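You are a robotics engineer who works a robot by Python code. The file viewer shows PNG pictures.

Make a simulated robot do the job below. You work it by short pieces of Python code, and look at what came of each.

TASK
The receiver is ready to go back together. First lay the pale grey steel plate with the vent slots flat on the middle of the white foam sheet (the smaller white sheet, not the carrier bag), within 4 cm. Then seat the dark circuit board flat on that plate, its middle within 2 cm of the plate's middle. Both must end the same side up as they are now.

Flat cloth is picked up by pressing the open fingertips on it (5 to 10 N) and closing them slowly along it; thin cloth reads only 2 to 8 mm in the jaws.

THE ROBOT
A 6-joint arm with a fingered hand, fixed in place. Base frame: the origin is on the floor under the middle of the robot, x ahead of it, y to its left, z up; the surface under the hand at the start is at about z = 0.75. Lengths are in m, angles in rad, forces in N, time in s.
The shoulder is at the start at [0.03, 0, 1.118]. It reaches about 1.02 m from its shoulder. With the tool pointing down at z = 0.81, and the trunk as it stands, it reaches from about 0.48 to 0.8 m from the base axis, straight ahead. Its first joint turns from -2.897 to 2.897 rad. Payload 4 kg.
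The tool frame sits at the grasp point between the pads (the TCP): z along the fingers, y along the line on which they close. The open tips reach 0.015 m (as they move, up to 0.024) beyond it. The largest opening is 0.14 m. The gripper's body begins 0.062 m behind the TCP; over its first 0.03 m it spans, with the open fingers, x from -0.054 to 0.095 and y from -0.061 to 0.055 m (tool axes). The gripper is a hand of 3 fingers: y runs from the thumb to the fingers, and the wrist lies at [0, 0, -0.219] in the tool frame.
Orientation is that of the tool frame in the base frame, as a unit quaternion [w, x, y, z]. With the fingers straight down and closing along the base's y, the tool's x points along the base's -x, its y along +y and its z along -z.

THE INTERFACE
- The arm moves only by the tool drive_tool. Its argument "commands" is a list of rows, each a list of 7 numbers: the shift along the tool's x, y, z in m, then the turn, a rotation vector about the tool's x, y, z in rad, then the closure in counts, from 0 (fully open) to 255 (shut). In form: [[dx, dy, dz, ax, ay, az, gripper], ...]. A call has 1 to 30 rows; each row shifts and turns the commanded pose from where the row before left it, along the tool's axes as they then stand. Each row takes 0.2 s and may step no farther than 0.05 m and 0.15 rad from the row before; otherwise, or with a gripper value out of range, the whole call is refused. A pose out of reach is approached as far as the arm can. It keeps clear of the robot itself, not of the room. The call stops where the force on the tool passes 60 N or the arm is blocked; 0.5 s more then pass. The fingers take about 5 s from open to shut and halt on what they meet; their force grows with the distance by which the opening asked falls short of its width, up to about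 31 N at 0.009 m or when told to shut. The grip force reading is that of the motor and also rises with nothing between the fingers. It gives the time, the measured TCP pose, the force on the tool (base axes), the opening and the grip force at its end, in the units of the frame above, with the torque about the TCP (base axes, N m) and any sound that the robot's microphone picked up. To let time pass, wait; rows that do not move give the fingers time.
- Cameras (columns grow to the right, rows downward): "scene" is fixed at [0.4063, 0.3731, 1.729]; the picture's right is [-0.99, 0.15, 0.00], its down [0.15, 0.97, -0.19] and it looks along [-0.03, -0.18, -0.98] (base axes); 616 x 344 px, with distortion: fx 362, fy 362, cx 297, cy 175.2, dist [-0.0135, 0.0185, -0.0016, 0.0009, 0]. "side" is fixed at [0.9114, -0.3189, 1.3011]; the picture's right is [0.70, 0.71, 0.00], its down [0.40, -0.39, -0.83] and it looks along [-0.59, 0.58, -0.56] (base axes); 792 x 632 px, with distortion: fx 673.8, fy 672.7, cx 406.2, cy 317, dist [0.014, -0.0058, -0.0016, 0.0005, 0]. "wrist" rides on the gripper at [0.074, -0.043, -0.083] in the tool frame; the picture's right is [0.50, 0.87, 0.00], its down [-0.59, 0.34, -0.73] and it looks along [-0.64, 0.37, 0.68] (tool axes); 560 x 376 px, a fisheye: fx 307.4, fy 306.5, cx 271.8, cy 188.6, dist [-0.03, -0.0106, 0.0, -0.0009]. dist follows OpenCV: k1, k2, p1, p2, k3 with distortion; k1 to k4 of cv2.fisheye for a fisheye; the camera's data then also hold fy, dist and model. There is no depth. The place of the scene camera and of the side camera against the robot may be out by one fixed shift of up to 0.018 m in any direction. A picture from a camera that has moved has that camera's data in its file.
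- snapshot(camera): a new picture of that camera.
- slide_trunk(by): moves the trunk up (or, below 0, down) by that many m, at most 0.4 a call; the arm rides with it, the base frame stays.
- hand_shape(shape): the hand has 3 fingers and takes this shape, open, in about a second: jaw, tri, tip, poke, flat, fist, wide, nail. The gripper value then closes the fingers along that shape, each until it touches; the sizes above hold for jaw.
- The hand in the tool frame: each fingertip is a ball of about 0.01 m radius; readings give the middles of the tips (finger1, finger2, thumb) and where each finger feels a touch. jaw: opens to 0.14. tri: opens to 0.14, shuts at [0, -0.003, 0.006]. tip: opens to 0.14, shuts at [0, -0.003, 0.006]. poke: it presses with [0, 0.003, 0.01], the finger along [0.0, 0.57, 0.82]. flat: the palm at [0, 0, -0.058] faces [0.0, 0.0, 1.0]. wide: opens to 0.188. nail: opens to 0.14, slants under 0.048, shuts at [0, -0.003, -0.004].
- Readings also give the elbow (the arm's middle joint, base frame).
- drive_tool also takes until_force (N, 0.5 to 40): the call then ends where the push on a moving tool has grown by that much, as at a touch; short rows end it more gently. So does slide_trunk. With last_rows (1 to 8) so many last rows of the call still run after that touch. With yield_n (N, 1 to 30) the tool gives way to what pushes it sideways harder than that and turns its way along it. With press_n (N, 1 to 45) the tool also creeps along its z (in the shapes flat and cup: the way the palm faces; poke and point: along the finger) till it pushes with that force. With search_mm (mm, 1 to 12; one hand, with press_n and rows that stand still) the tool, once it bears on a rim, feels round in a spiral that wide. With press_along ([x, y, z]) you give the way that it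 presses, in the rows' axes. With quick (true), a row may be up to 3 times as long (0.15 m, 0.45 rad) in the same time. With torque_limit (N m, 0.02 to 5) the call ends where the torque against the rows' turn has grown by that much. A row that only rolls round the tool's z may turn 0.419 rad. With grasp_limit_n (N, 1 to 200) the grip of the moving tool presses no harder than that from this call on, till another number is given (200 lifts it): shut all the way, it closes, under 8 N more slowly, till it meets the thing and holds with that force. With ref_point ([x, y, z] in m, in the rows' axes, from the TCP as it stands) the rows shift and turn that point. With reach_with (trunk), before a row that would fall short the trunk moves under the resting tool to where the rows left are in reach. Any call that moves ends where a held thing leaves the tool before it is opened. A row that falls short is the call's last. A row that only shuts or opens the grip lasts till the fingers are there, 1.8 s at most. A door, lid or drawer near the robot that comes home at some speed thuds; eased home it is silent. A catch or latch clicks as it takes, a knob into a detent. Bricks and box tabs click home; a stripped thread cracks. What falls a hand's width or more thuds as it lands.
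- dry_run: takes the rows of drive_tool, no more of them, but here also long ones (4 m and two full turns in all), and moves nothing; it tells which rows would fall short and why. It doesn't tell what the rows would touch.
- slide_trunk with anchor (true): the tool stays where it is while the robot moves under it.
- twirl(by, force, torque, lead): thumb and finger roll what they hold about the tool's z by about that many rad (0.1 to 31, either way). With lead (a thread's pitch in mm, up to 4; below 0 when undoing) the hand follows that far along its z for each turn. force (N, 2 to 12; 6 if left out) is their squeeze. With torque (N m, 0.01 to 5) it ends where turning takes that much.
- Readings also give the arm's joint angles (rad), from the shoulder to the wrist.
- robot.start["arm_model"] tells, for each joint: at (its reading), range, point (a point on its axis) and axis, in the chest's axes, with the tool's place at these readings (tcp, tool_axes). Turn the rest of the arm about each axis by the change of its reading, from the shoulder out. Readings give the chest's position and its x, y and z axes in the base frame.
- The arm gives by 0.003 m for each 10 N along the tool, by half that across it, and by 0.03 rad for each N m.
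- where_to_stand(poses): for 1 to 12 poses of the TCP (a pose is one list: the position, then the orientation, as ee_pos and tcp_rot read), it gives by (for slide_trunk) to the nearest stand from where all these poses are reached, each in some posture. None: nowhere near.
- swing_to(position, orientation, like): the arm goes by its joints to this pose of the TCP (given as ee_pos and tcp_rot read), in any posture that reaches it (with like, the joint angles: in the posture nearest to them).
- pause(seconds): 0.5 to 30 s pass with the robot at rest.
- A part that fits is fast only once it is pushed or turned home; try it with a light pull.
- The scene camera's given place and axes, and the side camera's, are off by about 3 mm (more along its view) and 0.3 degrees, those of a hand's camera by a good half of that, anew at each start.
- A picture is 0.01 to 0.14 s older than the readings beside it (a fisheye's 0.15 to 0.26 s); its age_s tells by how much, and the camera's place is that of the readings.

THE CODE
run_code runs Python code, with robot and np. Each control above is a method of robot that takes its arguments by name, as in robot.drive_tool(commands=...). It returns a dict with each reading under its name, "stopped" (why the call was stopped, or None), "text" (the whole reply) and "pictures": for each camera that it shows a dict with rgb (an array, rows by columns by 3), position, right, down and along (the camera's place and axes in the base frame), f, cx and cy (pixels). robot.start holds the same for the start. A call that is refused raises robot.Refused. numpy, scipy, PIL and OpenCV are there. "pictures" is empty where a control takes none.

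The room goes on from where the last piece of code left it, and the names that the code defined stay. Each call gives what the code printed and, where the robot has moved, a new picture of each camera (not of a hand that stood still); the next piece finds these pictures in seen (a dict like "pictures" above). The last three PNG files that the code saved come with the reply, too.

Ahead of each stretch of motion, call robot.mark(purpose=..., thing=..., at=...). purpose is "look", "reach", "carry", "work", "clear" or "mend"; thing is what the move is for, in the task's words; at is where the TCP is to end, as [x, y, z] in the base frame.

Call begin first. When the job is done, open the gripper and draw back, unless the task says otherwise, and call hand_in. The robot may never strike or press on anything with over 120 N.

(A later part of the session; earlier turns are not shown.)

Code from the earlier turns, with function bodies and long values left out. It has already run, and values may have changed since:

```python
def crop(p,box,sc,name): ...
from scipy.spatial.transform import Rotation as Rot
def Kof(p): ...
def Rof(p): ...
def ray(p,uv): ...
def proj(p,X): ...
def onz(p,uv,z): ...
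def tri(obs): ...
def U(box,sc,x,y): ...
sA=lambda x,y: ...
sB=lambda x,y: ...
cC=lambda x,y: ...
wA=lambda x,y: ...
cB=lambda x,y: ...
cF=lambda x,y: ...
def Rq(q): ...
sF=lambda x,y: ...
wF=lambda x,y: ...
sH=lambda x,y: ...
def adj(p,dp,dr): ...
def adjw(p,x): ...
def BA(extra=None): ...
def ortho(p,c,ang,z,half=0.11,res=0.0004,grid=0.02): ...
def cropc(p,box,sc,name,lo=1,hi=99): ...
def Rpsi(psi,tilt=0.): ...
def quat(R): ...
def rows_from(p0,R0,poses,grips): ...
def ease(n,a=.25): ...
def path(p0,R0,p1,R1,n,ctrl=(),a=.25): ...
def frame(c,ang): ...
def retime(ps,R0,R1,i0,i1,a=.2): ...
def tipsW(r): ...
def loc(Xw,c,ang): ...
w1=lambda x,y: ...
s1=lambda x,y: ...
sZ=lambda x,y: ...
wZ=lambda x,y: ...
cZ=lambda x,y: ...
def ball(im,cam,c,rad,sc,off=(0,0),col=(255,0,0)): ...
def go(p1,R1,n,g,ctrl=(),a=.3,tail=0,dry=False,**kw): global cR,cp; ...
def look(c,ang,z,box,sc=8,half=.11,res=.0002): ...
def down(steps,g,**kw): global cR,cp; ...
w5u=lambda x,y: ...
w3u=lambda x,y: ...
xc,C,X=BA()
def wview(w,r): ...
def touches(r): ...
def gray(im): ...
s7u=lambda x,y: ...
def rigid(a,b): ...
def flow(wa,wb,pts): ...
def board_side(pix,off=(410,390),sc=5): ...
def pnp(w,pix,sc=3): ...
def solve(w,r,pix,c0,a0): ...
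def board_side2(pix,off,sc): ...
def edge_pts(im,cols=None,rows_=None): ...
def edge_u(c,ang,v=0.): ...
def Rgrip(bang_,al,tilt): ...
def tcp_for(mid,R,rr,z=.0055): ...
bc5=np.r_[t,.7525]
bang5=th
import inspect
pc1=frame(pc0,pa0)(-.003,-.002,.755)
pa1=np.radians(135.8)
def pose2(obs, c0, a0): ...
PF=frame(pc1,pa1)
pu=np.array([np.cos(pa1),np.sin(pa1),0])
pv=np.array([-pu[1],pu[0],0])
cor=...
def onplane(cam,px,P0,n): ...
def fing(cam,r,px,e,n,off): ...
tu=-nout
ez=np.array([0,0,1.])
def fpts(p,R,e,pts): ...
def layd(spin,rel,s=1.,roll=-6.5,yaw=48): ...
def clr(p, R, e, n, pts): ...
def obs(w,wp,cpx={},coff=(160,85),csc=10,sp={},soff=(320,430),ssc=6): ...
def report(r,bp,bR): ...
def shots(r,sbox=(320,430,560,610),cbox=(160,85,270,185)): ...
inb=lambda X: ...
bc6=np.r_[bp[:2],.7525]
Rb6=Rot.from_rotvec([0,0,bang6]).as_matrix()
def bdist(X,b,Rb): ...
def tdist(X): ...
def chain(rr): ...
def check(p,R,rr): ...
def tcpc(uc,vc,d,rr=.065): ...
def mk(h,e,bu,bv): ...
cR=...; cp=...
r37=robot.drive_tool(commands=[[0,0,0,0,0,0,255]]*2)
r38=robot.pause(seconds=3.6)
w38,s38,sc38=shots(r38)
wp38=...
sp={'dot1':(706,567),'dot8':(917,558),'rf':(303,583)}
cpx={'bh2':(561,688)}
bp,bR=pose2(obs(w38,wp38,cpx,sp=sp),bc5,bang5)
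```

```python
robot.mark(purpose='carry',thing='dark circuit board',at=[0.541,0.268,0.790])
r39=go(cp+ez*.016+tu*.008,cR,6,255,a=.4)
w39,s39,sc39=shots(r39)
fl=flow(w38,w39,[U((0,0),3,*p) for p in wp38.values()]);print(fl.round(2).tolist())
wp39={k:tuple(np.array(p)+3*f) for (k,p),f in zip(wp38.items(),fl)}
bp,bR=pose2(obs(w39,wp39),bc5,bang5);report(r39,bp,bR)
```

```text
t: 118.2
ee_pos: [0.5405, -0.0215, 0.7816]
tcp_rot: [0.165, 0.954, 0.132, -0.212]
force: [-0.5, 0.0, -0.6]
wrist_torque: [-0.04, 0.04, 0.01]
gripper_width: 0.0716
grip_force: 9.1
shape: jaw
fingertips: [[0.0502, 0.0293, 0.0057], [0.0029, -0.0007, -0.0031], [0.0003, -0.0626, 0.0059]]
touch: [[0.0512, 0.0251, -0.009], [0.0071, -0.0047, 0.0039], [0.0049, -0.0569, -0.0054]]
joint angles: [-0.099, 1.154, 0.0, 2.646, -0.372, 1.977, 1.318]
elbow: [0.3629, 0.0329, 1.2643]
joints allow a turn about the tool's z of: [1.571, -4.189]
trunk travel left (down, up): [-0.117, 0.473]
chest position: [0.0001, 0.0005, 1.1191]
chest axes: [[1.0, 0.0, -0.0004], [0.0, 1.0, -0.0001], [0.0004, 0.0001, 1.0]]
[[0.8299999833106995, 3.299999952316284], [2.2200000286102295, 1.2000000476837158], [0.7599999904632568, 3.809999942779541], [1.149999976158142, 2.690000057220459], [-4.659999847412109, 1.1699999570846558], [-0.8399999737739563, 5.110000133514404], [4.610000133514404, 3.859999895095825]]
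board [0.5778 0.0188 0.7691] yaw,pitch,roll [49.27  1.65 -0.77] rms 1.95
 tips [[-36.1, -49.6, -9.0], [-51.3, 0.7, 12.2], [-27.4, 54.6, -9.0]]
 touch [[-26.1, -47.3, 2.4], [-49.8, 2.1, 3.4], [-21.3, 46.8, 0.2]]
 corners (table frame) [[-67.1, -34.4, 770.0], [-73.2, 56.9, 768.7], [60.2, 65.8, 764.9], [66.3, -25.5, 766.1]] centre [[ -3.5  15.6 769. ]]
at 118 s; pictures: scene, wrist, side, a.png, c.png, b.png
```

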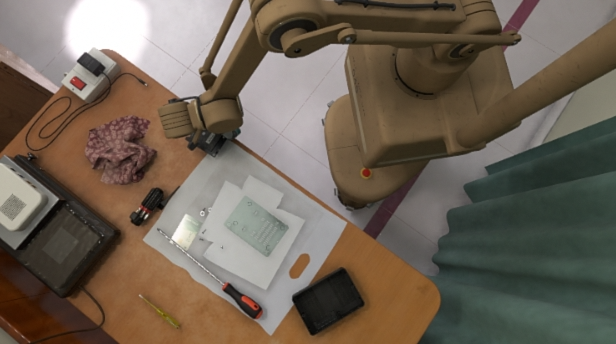

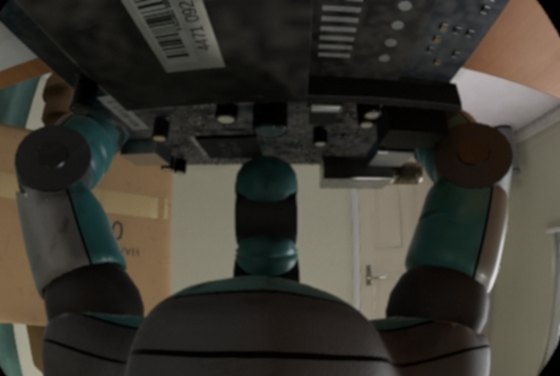

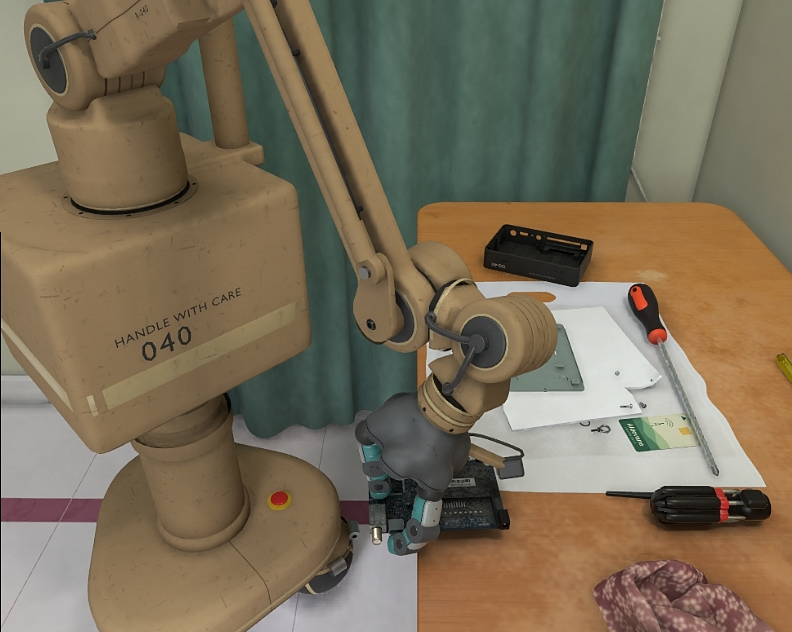

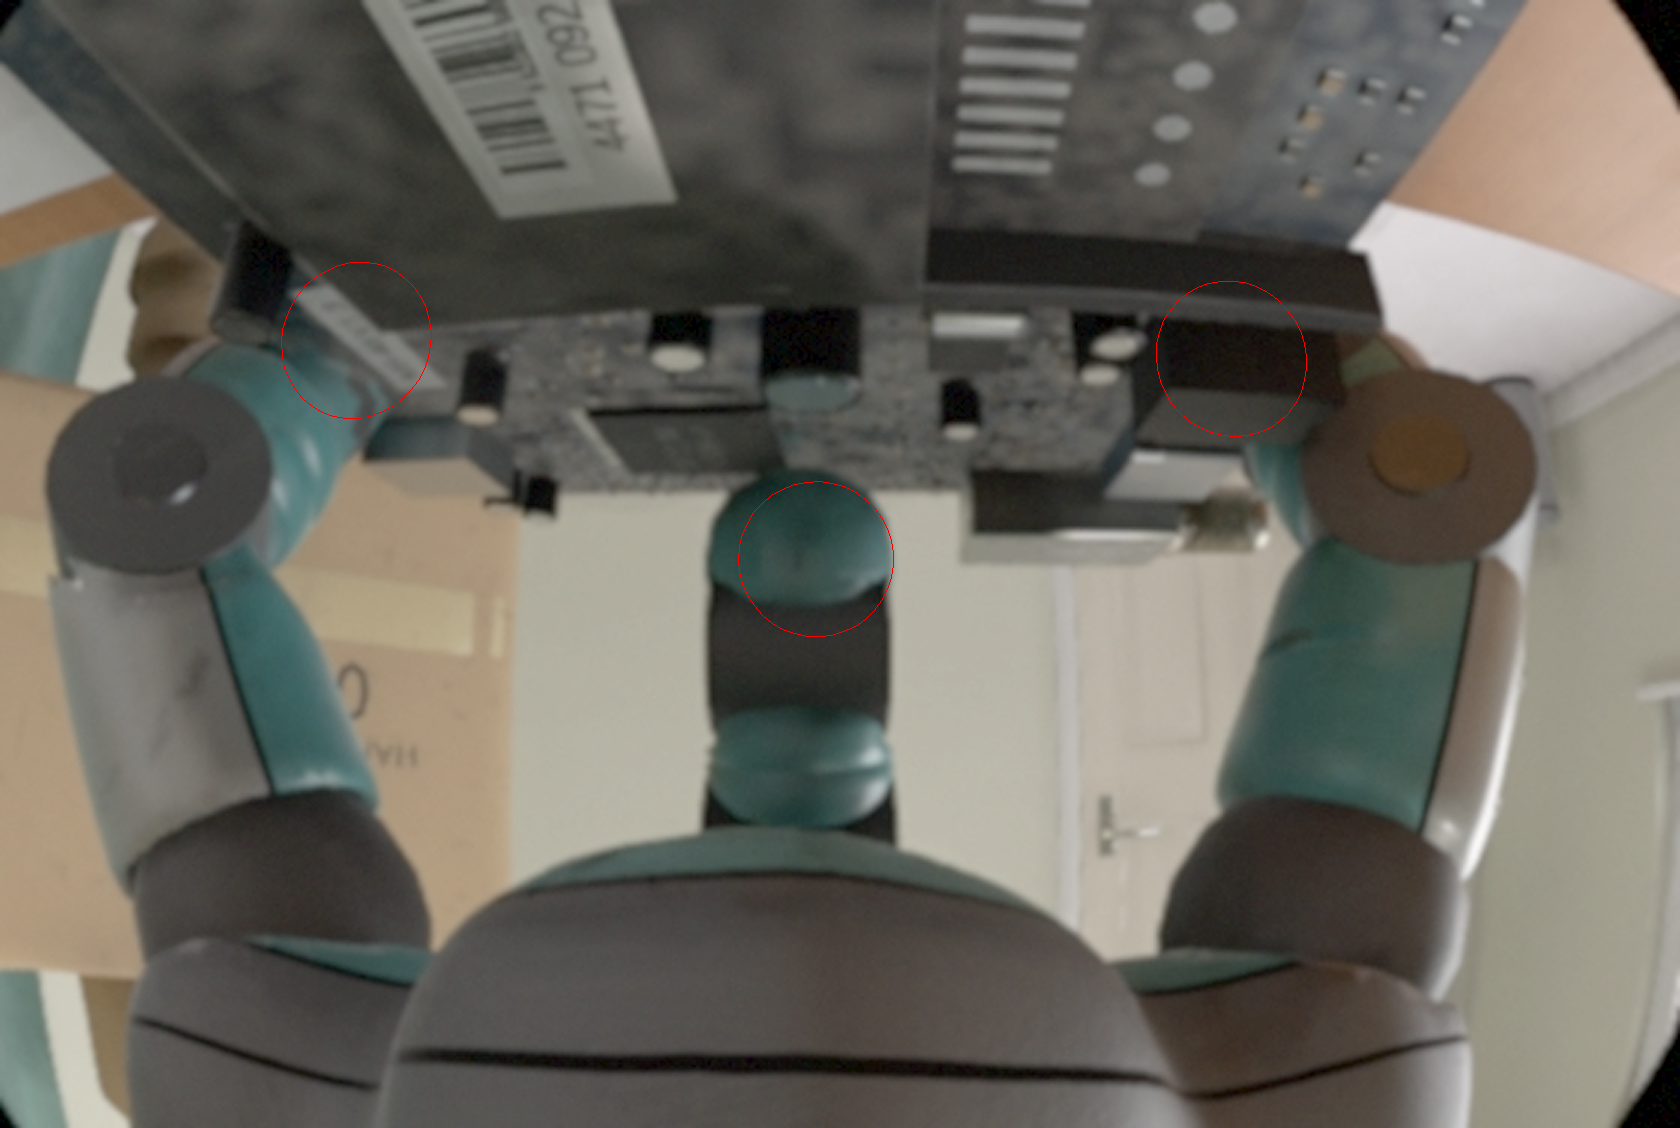

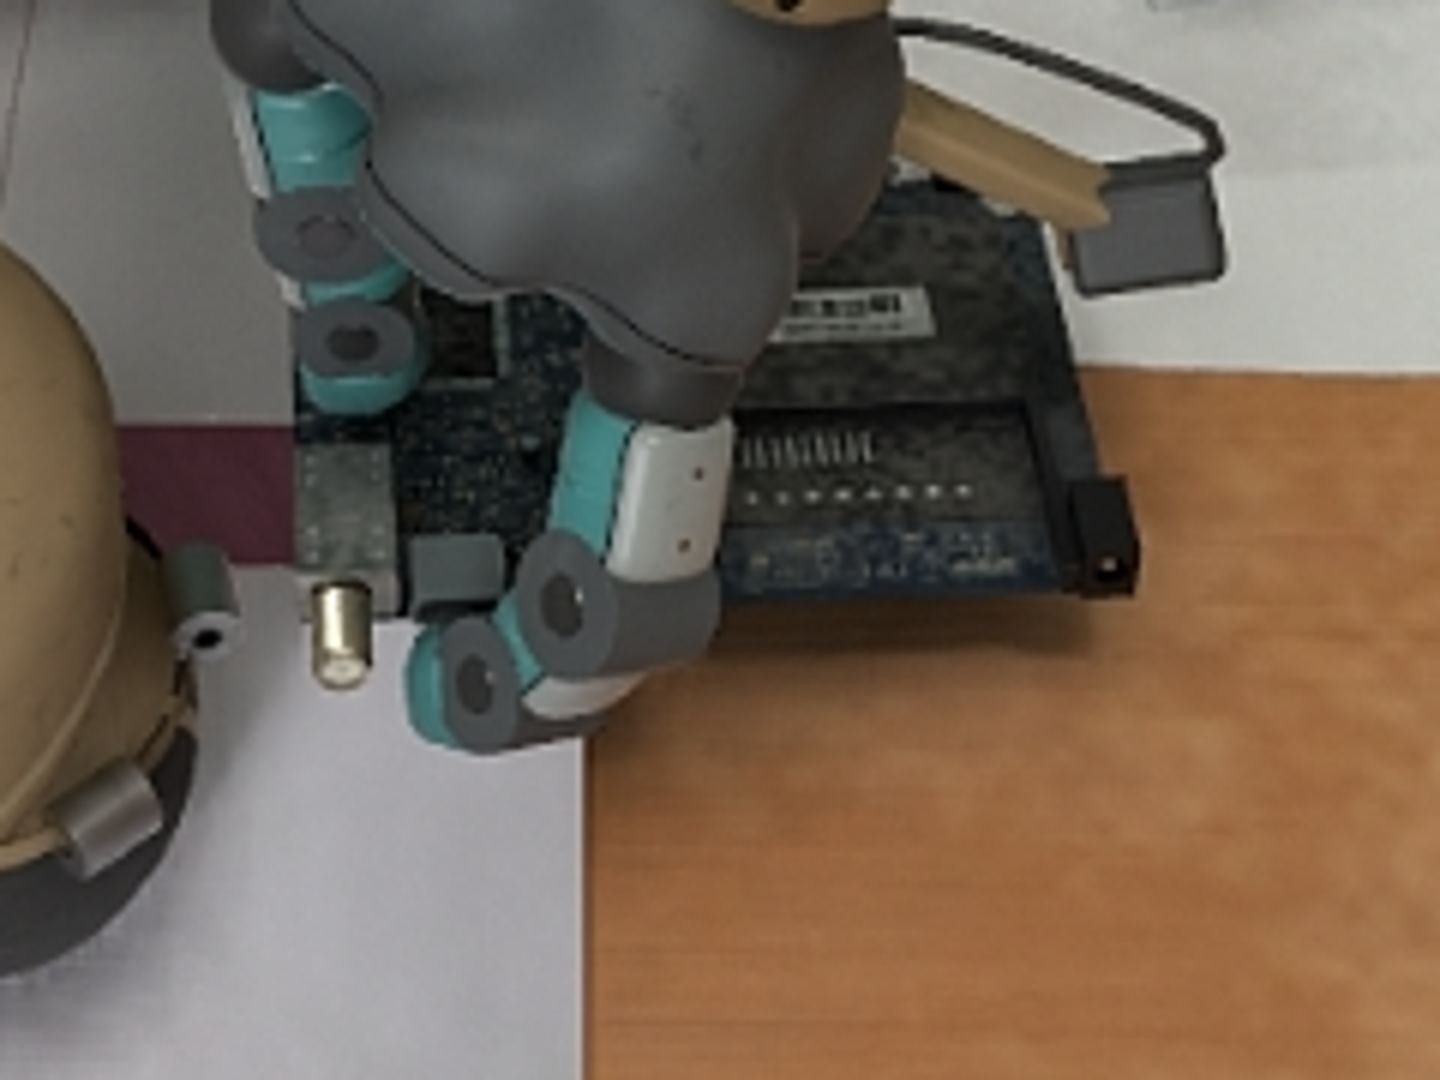

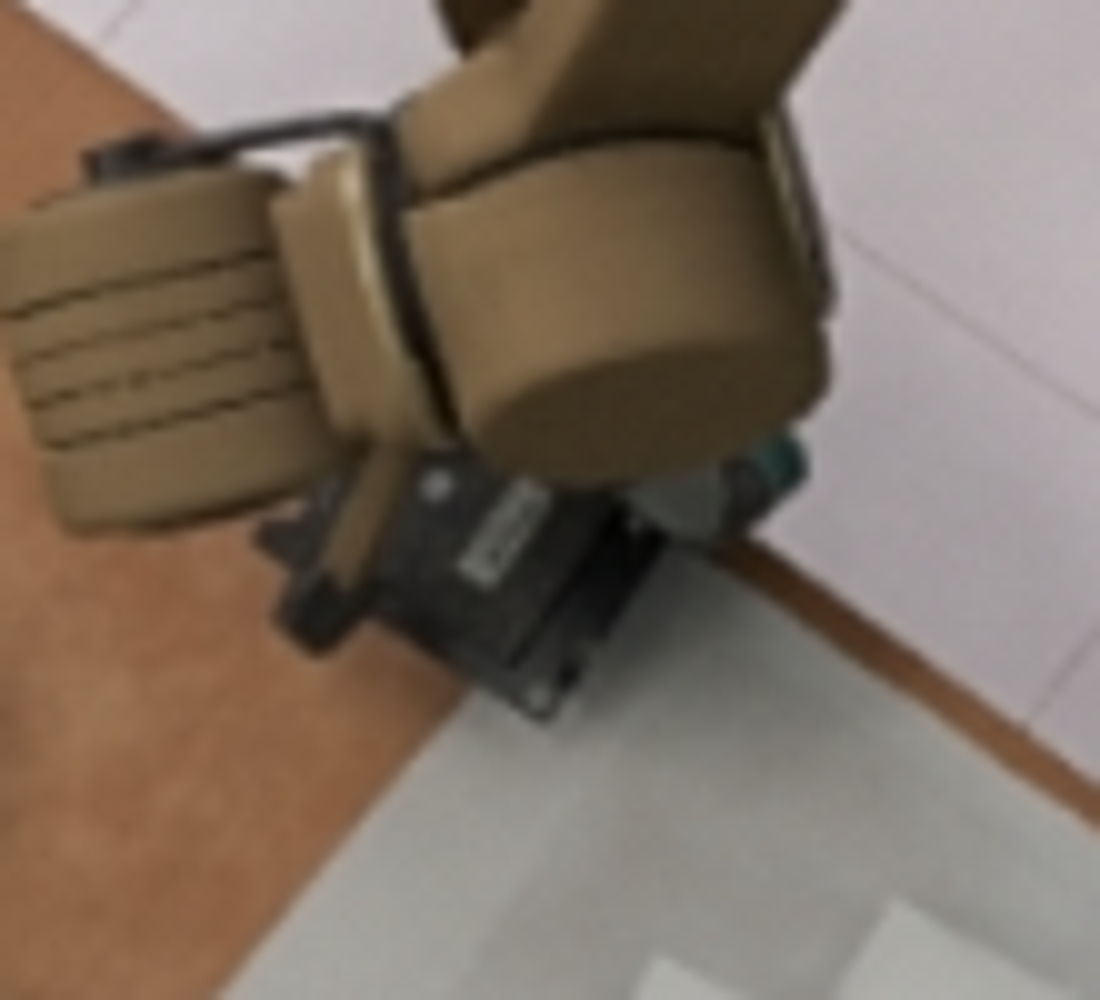

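```python
wp39={'bcap':(812,392),'cap2':(247,327),'dot1':(1153,174),'bchip':(693,442),'usb':(438,476),'hdmi':(1172,474),'rf':(1068,547)}
bp,bR=pose2(obs(w39,wp39,{'bh2':(538,693)},sp={'dot8':(963,489),'dot1':(752,497),'rf':(345,508)}),bc5,bang5);report(r39,bp,bR)
cpt=(cp+np.array(r39['ee_pos'])+w39['position']-cR@[.074,-.043,-.083])/3
bpT=cR.T@(bp-cpt);bRT=cR.T@bR;tipsT=np.array(r39['fingertips'])
Rf=Rot.from_euler('ZYX',[pa1,np.radians(8.),0]).as_matrix()@bRT.T
cen=Rf@(bpT+bRT@np.array([.0018,.0017,0]))
pf=PF(0,-.0035,0)-cen; pf[2]=0.768-min((tipsT@Rf.T)[[0,2],2])
print('pf',pf,'tips',loc(pf+tipsT@Rf.T,pc1,pa1));print(loc(pf+(bpT+cor@bRT.T)@Rf.T,pc1,pa1))
ppre=pf+[0,0,.016]
ps=path(cp,cR,ppre,Rf,23,ctrl=[cp+[.003,.003,.035],cp+[0.005,0.05,.036],ppre+[0.005,-.03,.012],ppre+[0,0,.010]],a=.35)
ps=retime(ps,cR,Rf,2,22,a=.3)
for p,R in ps[:7]+ps[-8::2]:
    t=loc(p+tipsT@R.T,bc5,bang5);c_=p+(bpT+cor[:4]@bRT.T)@R.T
    print(p.round(3),'tips u/z',t[[0,2]][:,[0,2]].round(3).tolist(),'lowest corner',c_[:,2].min().round(3),'far+v corner in plate',loc(c_[2],pc1,pa1).round(3))
rowsC=rows_from(cp,cR,ps,[255]*len(ps));print(np.abs(rowsC).max(0));dr=robot.dry_run(commands=rowsC)['text'];print(dr)
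if dr.startswith('every row'):
    robot.mark(purpose='carry',thing='dark circuit board',at=[float(x) for x in pf])
    r40=robot.drive_tool(commands=rowsC);print(r40['text'])
    if r40['stopped']: cp,cR=np.array(r40['ee_pos']),Rq(r40['tcp_rot'])
    else: cp,cR=ppre.copy(),Rf
    w40,s40,sc40=shots(r40,(430,250,670,430),(200,175,310,275))
```

```text
board [0.578  0.0192 0.7694] yaw,pitch,roll [50.07  1.41 -1.15] rms 0.94
 tips [[-37.2, -49.2, -9.5], [-51.6, 1.2, 12.2], [-27.1, 54.9, -8.7]]
 touch [[-27.1, -47.0, 1.9], [-50.1, 2.7, 3.3], [-21.1, 47.0, 0.4]]
 corners (table frame) [[-66.0, -35.1, 770.2], [-73.4, 56.1, 768.4], [59.8, 66.8, 765.1], [67.2, -24.4, 767.0]] centre [[ -3.1  15.8 769.3]]
pf [0.5404 0.2696 0.7914] tips [[-0.0395 -0.0551  0.7686]
 [-0.0508 -0.0047  0.7921]
 [-0.0295  0.049   0.768 ]]
[[-0.0664 -0.0492  0.7807]
 [-0.0664  0.0423  0.7807]
 [ 0.066   0.0423  0.7621]
 [ 0.066  -0.0492  0.7621]
 [ 0.0414  0.0381  0.7656]
 [-0.0268  0.0258  0.7752]]
[ 0.543 -0.021  0.783] tips u/z [[-0.036, 0.763], [-0.035, 0.762]] lowest corner 0.767 far+v corner in plate [[-0.205  0.084  0.767]]
[ 0.543 -0.021  0.787] tips u/z [[-0.036, 0.767], [-0.034, 0.765]] lowest corner 0.771 far+v corner in plate [[-0.204  0.083  0.771]]
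[ 0.543 -0.018  0.792] tips u/z [[-0.033, 0.773], [-0.032, 0.771]] lowest corner 0.776 far+v corner in plate [[-0.202  0.081  0.776]]
[ 0.544 -0.012  0.799] tips u/z [[-0.027, 0.779], [-0.029, 0.777]] lowest corner 0.782 far+v corner in plate [[-0.195  0.078  0.782]]
[ 0.545 -0.001  0.803] tips u/z [[-0.017, 0.784], [-0.024, 0.782]] lowest corner 0.786 far+v corner in plate [[-0.183  0.073  0.786]]
[0.545 0.012 0.807] tips u/z [[-0.004, 0.788], [-0.017, 0.785]] lowest corner 0.79 far+v corner in plate [[-0.167  0.067  0.79 ]]
[0.545 0.028 0.81 ] tips u/z [[0.011, 0.791], [-0.01, 0.788]] lowest corner 0.792 far+v corner in plate [[-0.147  0.061  0.792]]
[0.543 0.21  0.817] tips u/z [[0.161, 0.795], [0.065, 0.793]] lowest corner 0.789 far+v corner in plate [[0.031 0.042 0.789]]
[0.542 0.24  0.815] tips u/z [[0.181, 0.793], [0.079, 0.792]] lowest corner 0.787 far+v corner in plate [[0.05  0.044 0.787]]
[0.541 0.261 0.813] tips u/z [[0.193, 0.79], [0.09, 0.789]] lowest corner 0.784 far+v corner in plate [[0.061 0.044 0.784]]
[0.54  0.269 0.809] tips u/z [[0.199, 0.786], [0.094, 0.785]] lowest corner 0.779 far+v corner in plate [[0.066 0.042 0.779]]
[  0.016    0.0149   0.0119   0.0556   0.0237   0.0883 255.    ]
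every row is in reach
fingertips at the last pose, as now bent (base frame): [[0.564, 0.317, 0.786], [0.537, 0.273, 0.809], [0.484, 0.248, 0.784]]
t: 123.3
ee_pos: [0.5401, 0.2688, 0.8069]
tcp_rot: [0.319, 0.598, 0.733, -0.056]
force: [-0.3, 0.4, -1.3]
wrist_torque: [-0.04, -0.03, 0.01]
gripper_width: 0.0715
grip_force: 9.2
shape: jaw
fingertips: [[0.0502, 0.0293, 0.0057], [0.0011, -0.001, -0.0024], [0.0003, -0.0626, 0.0059]]
touch: [[0.0519, 0.0255, -0.0093], [0.0072, -0.0044, 0.0041], [0.0049, -0.0569, -0.0056]]
joint angles: [-0.721, 1.087, 0.0, 2.716, -0.661, 1.576, 0.518]
elbow: [0.2735, 0.2101, 1.288]
joints allow a turn about the tool's z of: [2.443, -3.491]
trunk travel left (down, up): [-0.117, 0.473]
chest position: [0.0, 0.0007, 1.1191]
chest axes: [[1.0, 0.0, -0.0003], [0.0, 1.0, -0.0002], [0.0003, 0.0002, 1.0]]
at 123 s; pictures: scene, wrist, side, a.png, c.png, b.png
```

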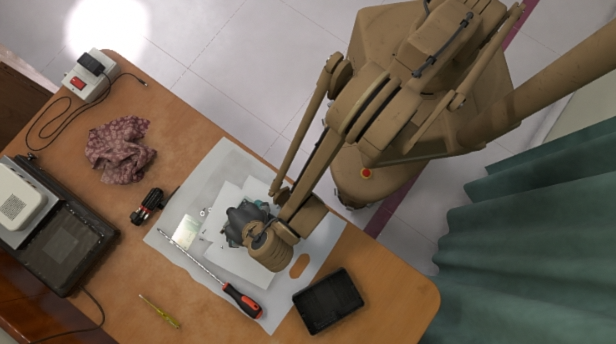

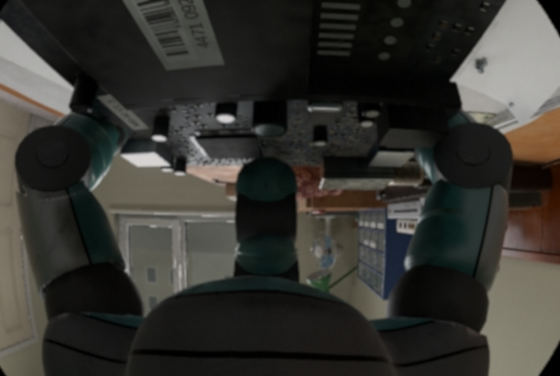

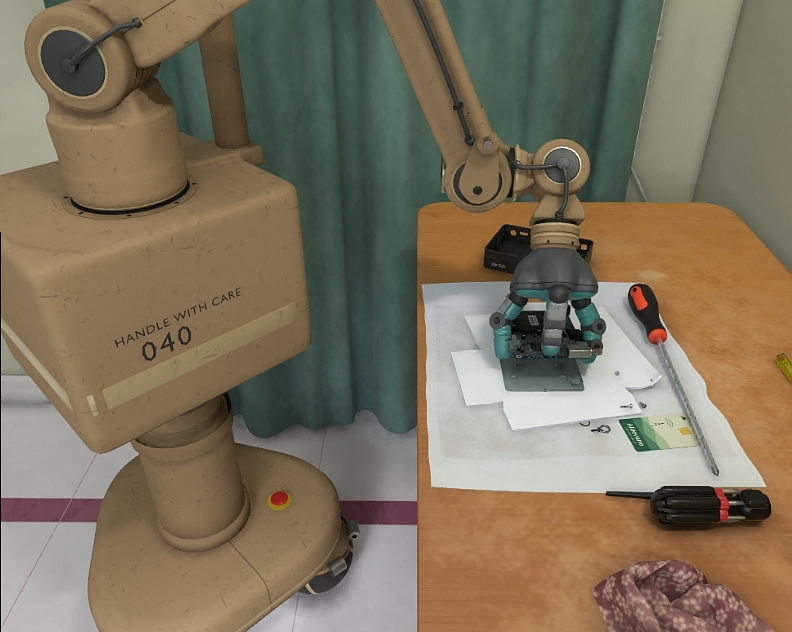

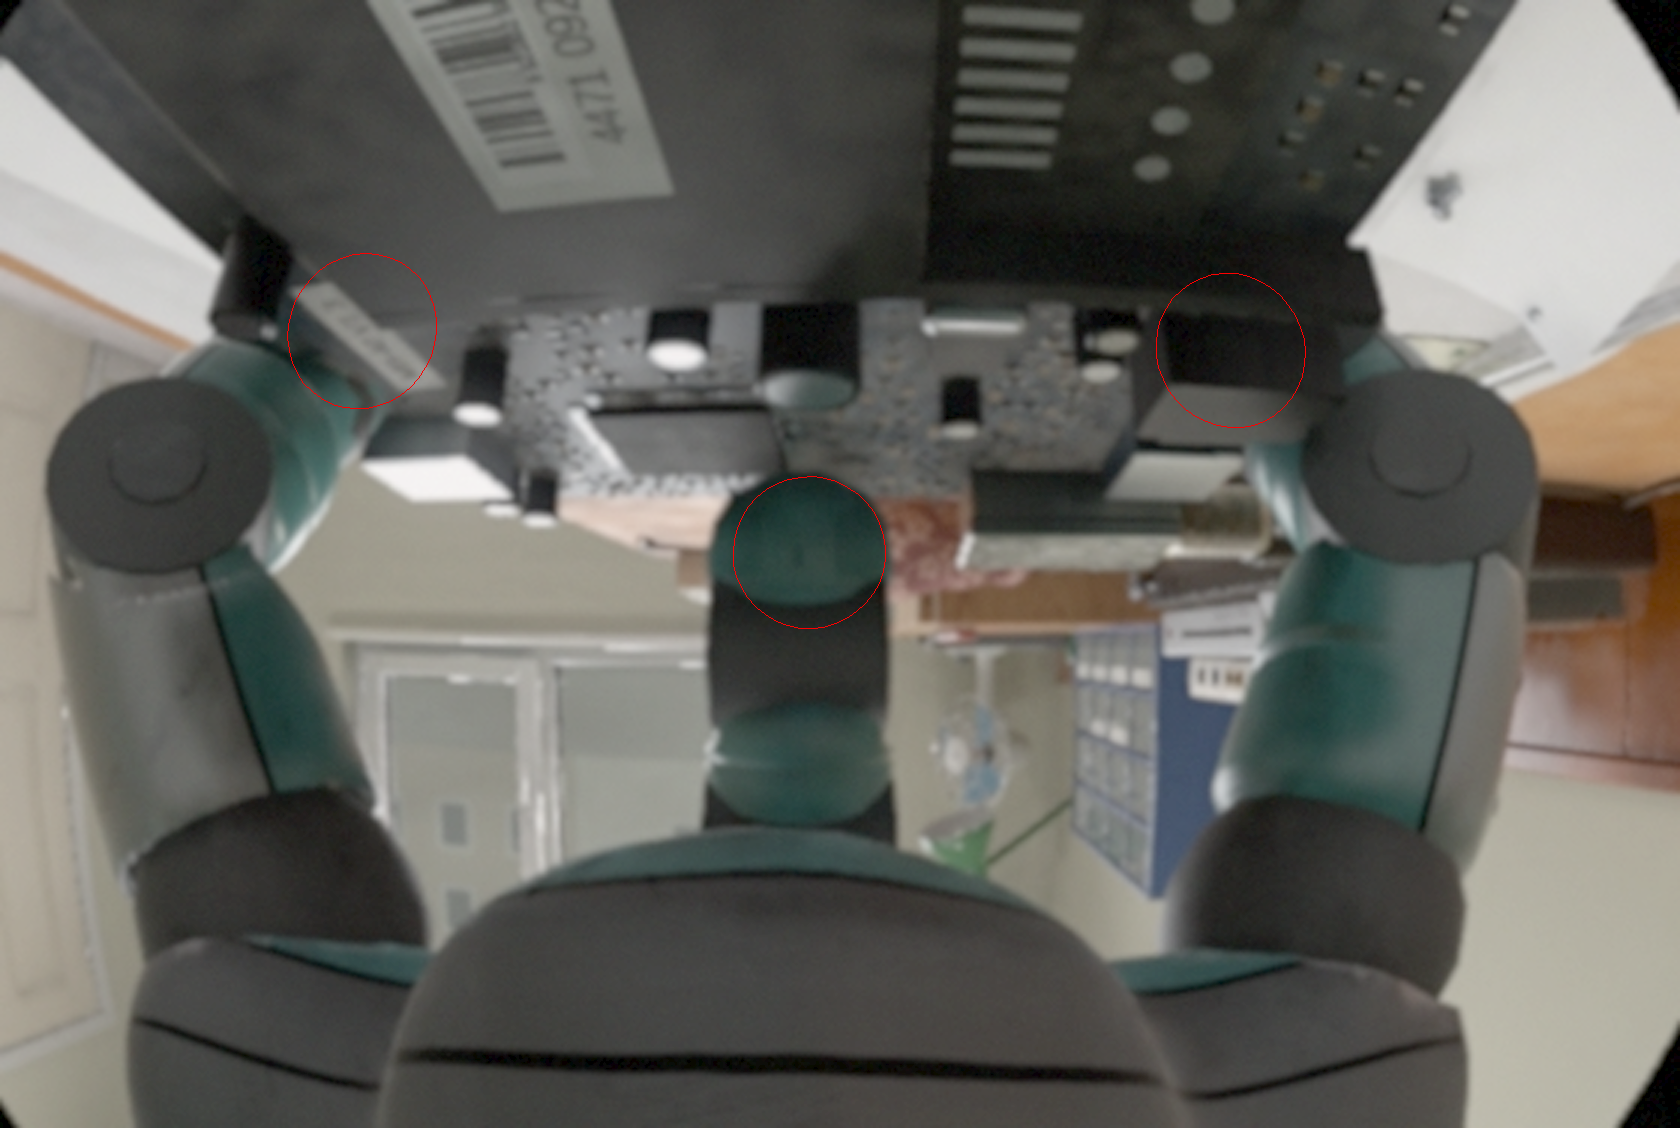

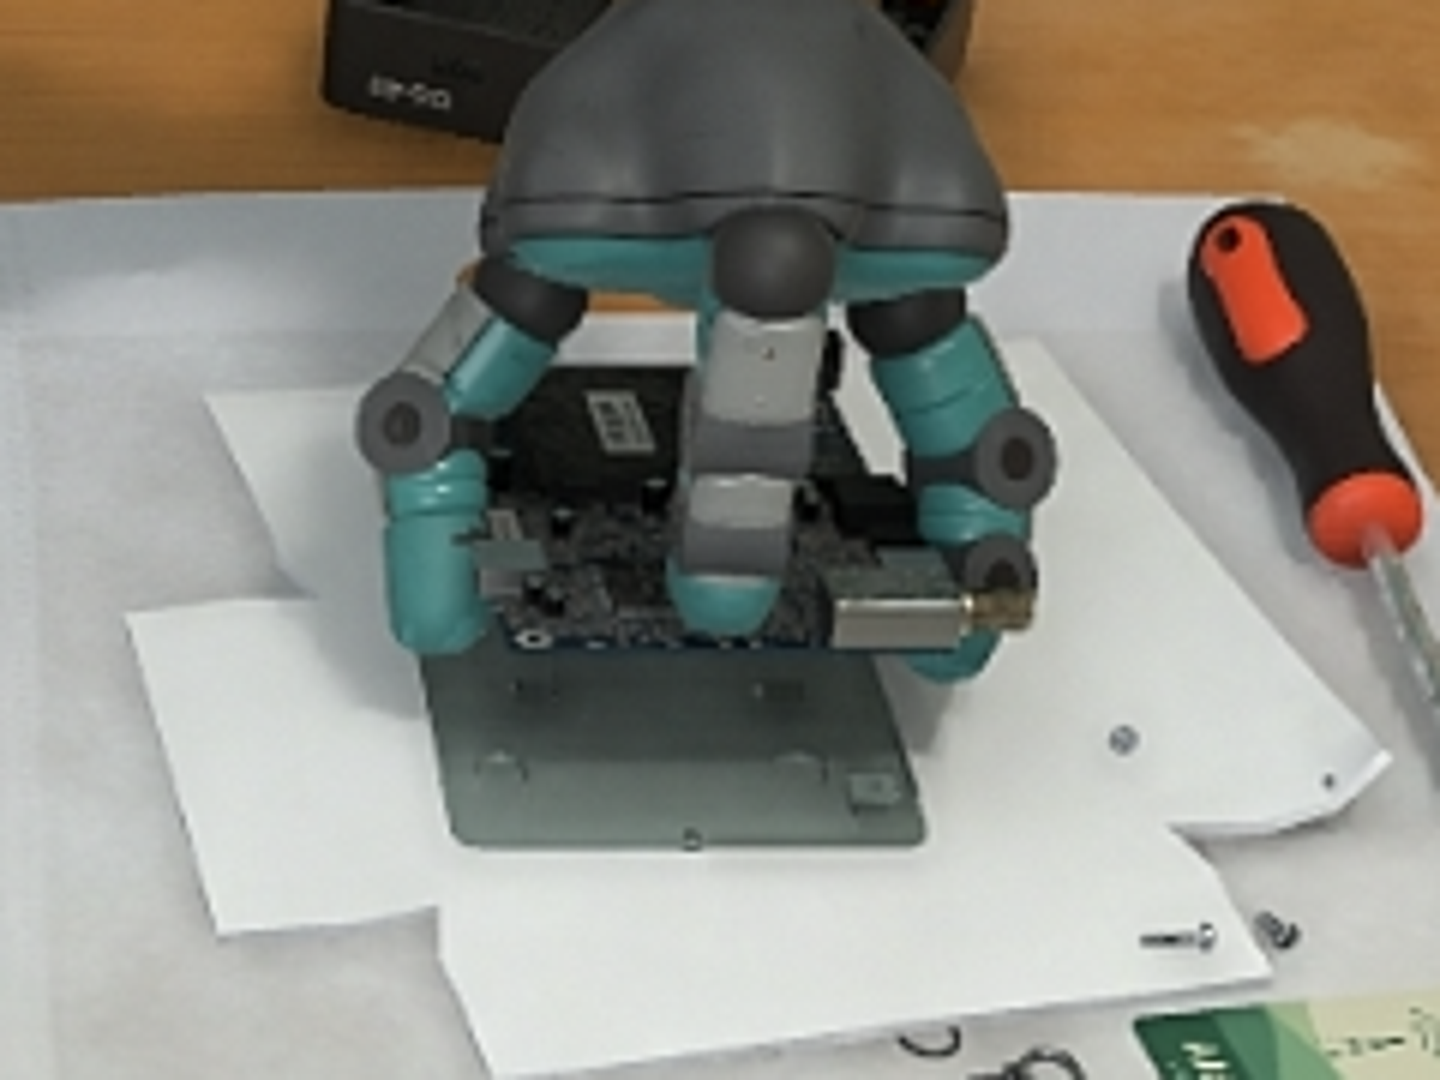

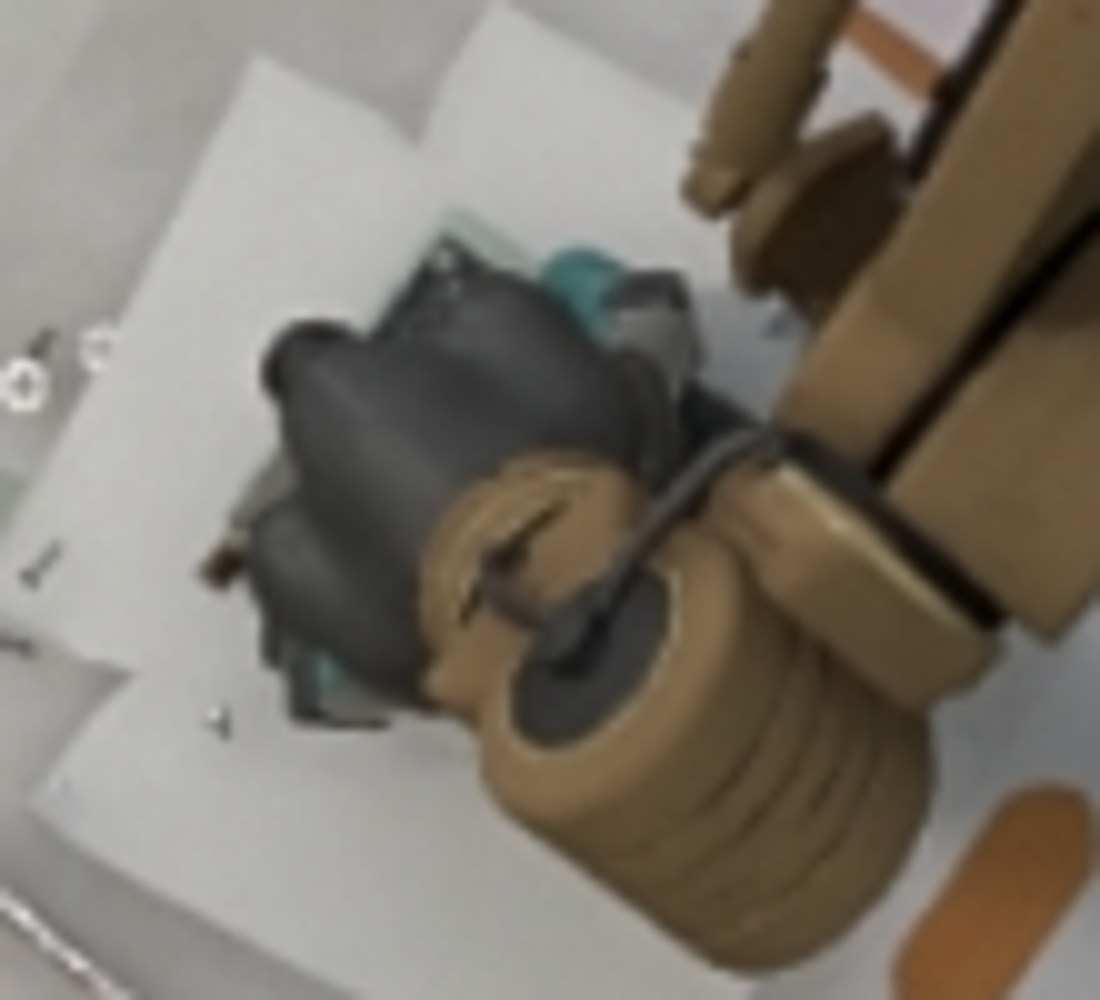

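```python
wp40={'bcap':(810,388),'cap2':(246,323),'dot1':(1152,167),'bchip':(693,442),'usb':(437,478),'hdmi':(1172,476),'rf':(1070,552)}
sp={'bh1':(532,638),'blab':(620,421),'usb':(508,555),'rf':(892,582)};cpx={'bh1':(444,259)}
def repP(bp,bR): print(' corners (plate frame)',(loc(bp+cor@bR.T,pc1,pa1)*1000).round(1).tolist(),'centre',(loc(bp+bR@[.0018,.0017,0],pc1,pa1)*1000).round(1))
for o in (obs(w40,wp40),obs(w40,{},cpx,(200,175),10,sp,(430,250),6),obs(w40,wp40,cpx,(200,175),10,sp,(430,250),6)):
    bp,bR=pose2(o,pc1+[0,0,.03],pa1);repP(bp,bR)
print(loc(tipsW(r40),pc1,pa1),cp,r40['ee_pos'])
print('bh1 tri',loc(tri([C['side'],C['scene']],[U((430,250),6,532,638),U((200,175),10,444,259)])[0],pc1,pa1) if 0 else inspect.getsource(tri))
```

```text
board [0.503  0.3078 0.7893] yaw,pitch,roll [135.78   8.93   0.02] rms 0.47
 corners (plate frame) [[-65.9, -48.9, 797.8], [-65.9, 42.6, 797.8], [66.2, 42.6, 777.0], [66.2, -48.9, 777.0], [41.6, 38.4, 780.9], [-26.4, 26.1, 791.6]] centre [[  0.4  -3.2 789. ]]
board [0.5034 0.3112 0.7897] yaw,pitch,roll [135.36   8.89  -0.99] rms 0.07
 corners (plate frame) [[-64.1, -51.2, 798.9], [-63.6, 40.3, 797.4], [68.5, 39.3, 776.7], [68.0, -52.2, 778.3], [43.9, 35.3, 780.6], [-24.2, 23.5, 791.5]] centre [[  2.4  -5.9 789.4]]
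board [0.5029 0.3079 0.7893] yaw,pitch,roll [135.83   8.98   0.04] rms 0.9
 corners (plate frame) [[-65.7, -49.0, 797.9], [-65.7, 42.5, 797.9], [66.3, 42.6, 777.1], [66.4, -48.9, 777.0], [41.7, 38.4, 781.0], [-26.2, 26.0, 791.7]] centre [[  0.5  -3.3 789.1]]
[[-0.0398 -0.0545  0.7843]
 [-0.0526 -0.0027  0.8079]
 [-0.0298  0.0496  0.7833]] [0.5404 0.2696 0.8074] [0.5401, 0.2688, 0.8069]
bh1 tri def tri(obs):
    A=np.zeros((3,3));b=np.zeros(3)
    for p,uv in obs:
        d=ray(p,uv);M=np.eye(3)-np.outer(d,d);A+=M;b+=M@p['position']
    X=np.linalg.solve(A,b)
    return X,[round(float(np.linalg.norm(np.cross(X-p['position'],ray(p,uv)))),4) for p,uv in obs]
at 123 s; pictures: none, as the robot has not moved
```

```python
pf=cp+pv*.001-pu*.001-ez*.0162
robot.mark(purpose='carry',thing='dark circuit board',at=[float(x) for x in pf])
r41=go(pf,cR,7,255,a=.4,until_force=3.0);print(loc(tipsW(r41),pc1,pa1))
w41,s41,sc41=shots(r41,(430,250,670,430),(200,175,310,275))
```

```text
t: 125.2
ee_pos: [0.5396, 0.2685, 0.7907]
tcp_rot: [0.319, 0.598, 0.733, -0.056]
force: [0.0, -0.4, -0.2]
wrist_torque: [-0.05, -0.07, 0.02]
gripper_width: 0.0714
grip_force: 8.5
shape: jaw
fingertips: [[0.0502, 0.0293, 0.0057], [0.0016, -0.0004, -0.0028], [-0.0004, -0.0622, 0.0062]]
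touch: [[0.0506, 0.0243, -0.0088], [0.0075, -0.0033, 0.0053], [0.0041, -0.0577, -0.0056]]
joint angles: [-0.721, 1.129, 0.0, 2.742, -0.661, 1.576, 0.518]
elbow: [0.2762, 0.2171, 1.2729]
joints allow a turn about the tool's z of: [2.443, -3.491]
trunk travel left (down, up): [-0.117, 0.473]
chest position: [0.0, 0.0007, 1.1191]
chest axes: [[1.0, 0.0, -0.0003], [0.0, 1.0, -0.0003], [0.0003, 0.0003, 1.0]]
[[-0.0397 -0.0539  0.7681]
 [-0.0521 -0.003   0.7919]
 [-0.0305  0.0503  0.7674]]
at 126 s; pictures: scene, wrist, side, a.png, c.png, b.png
```

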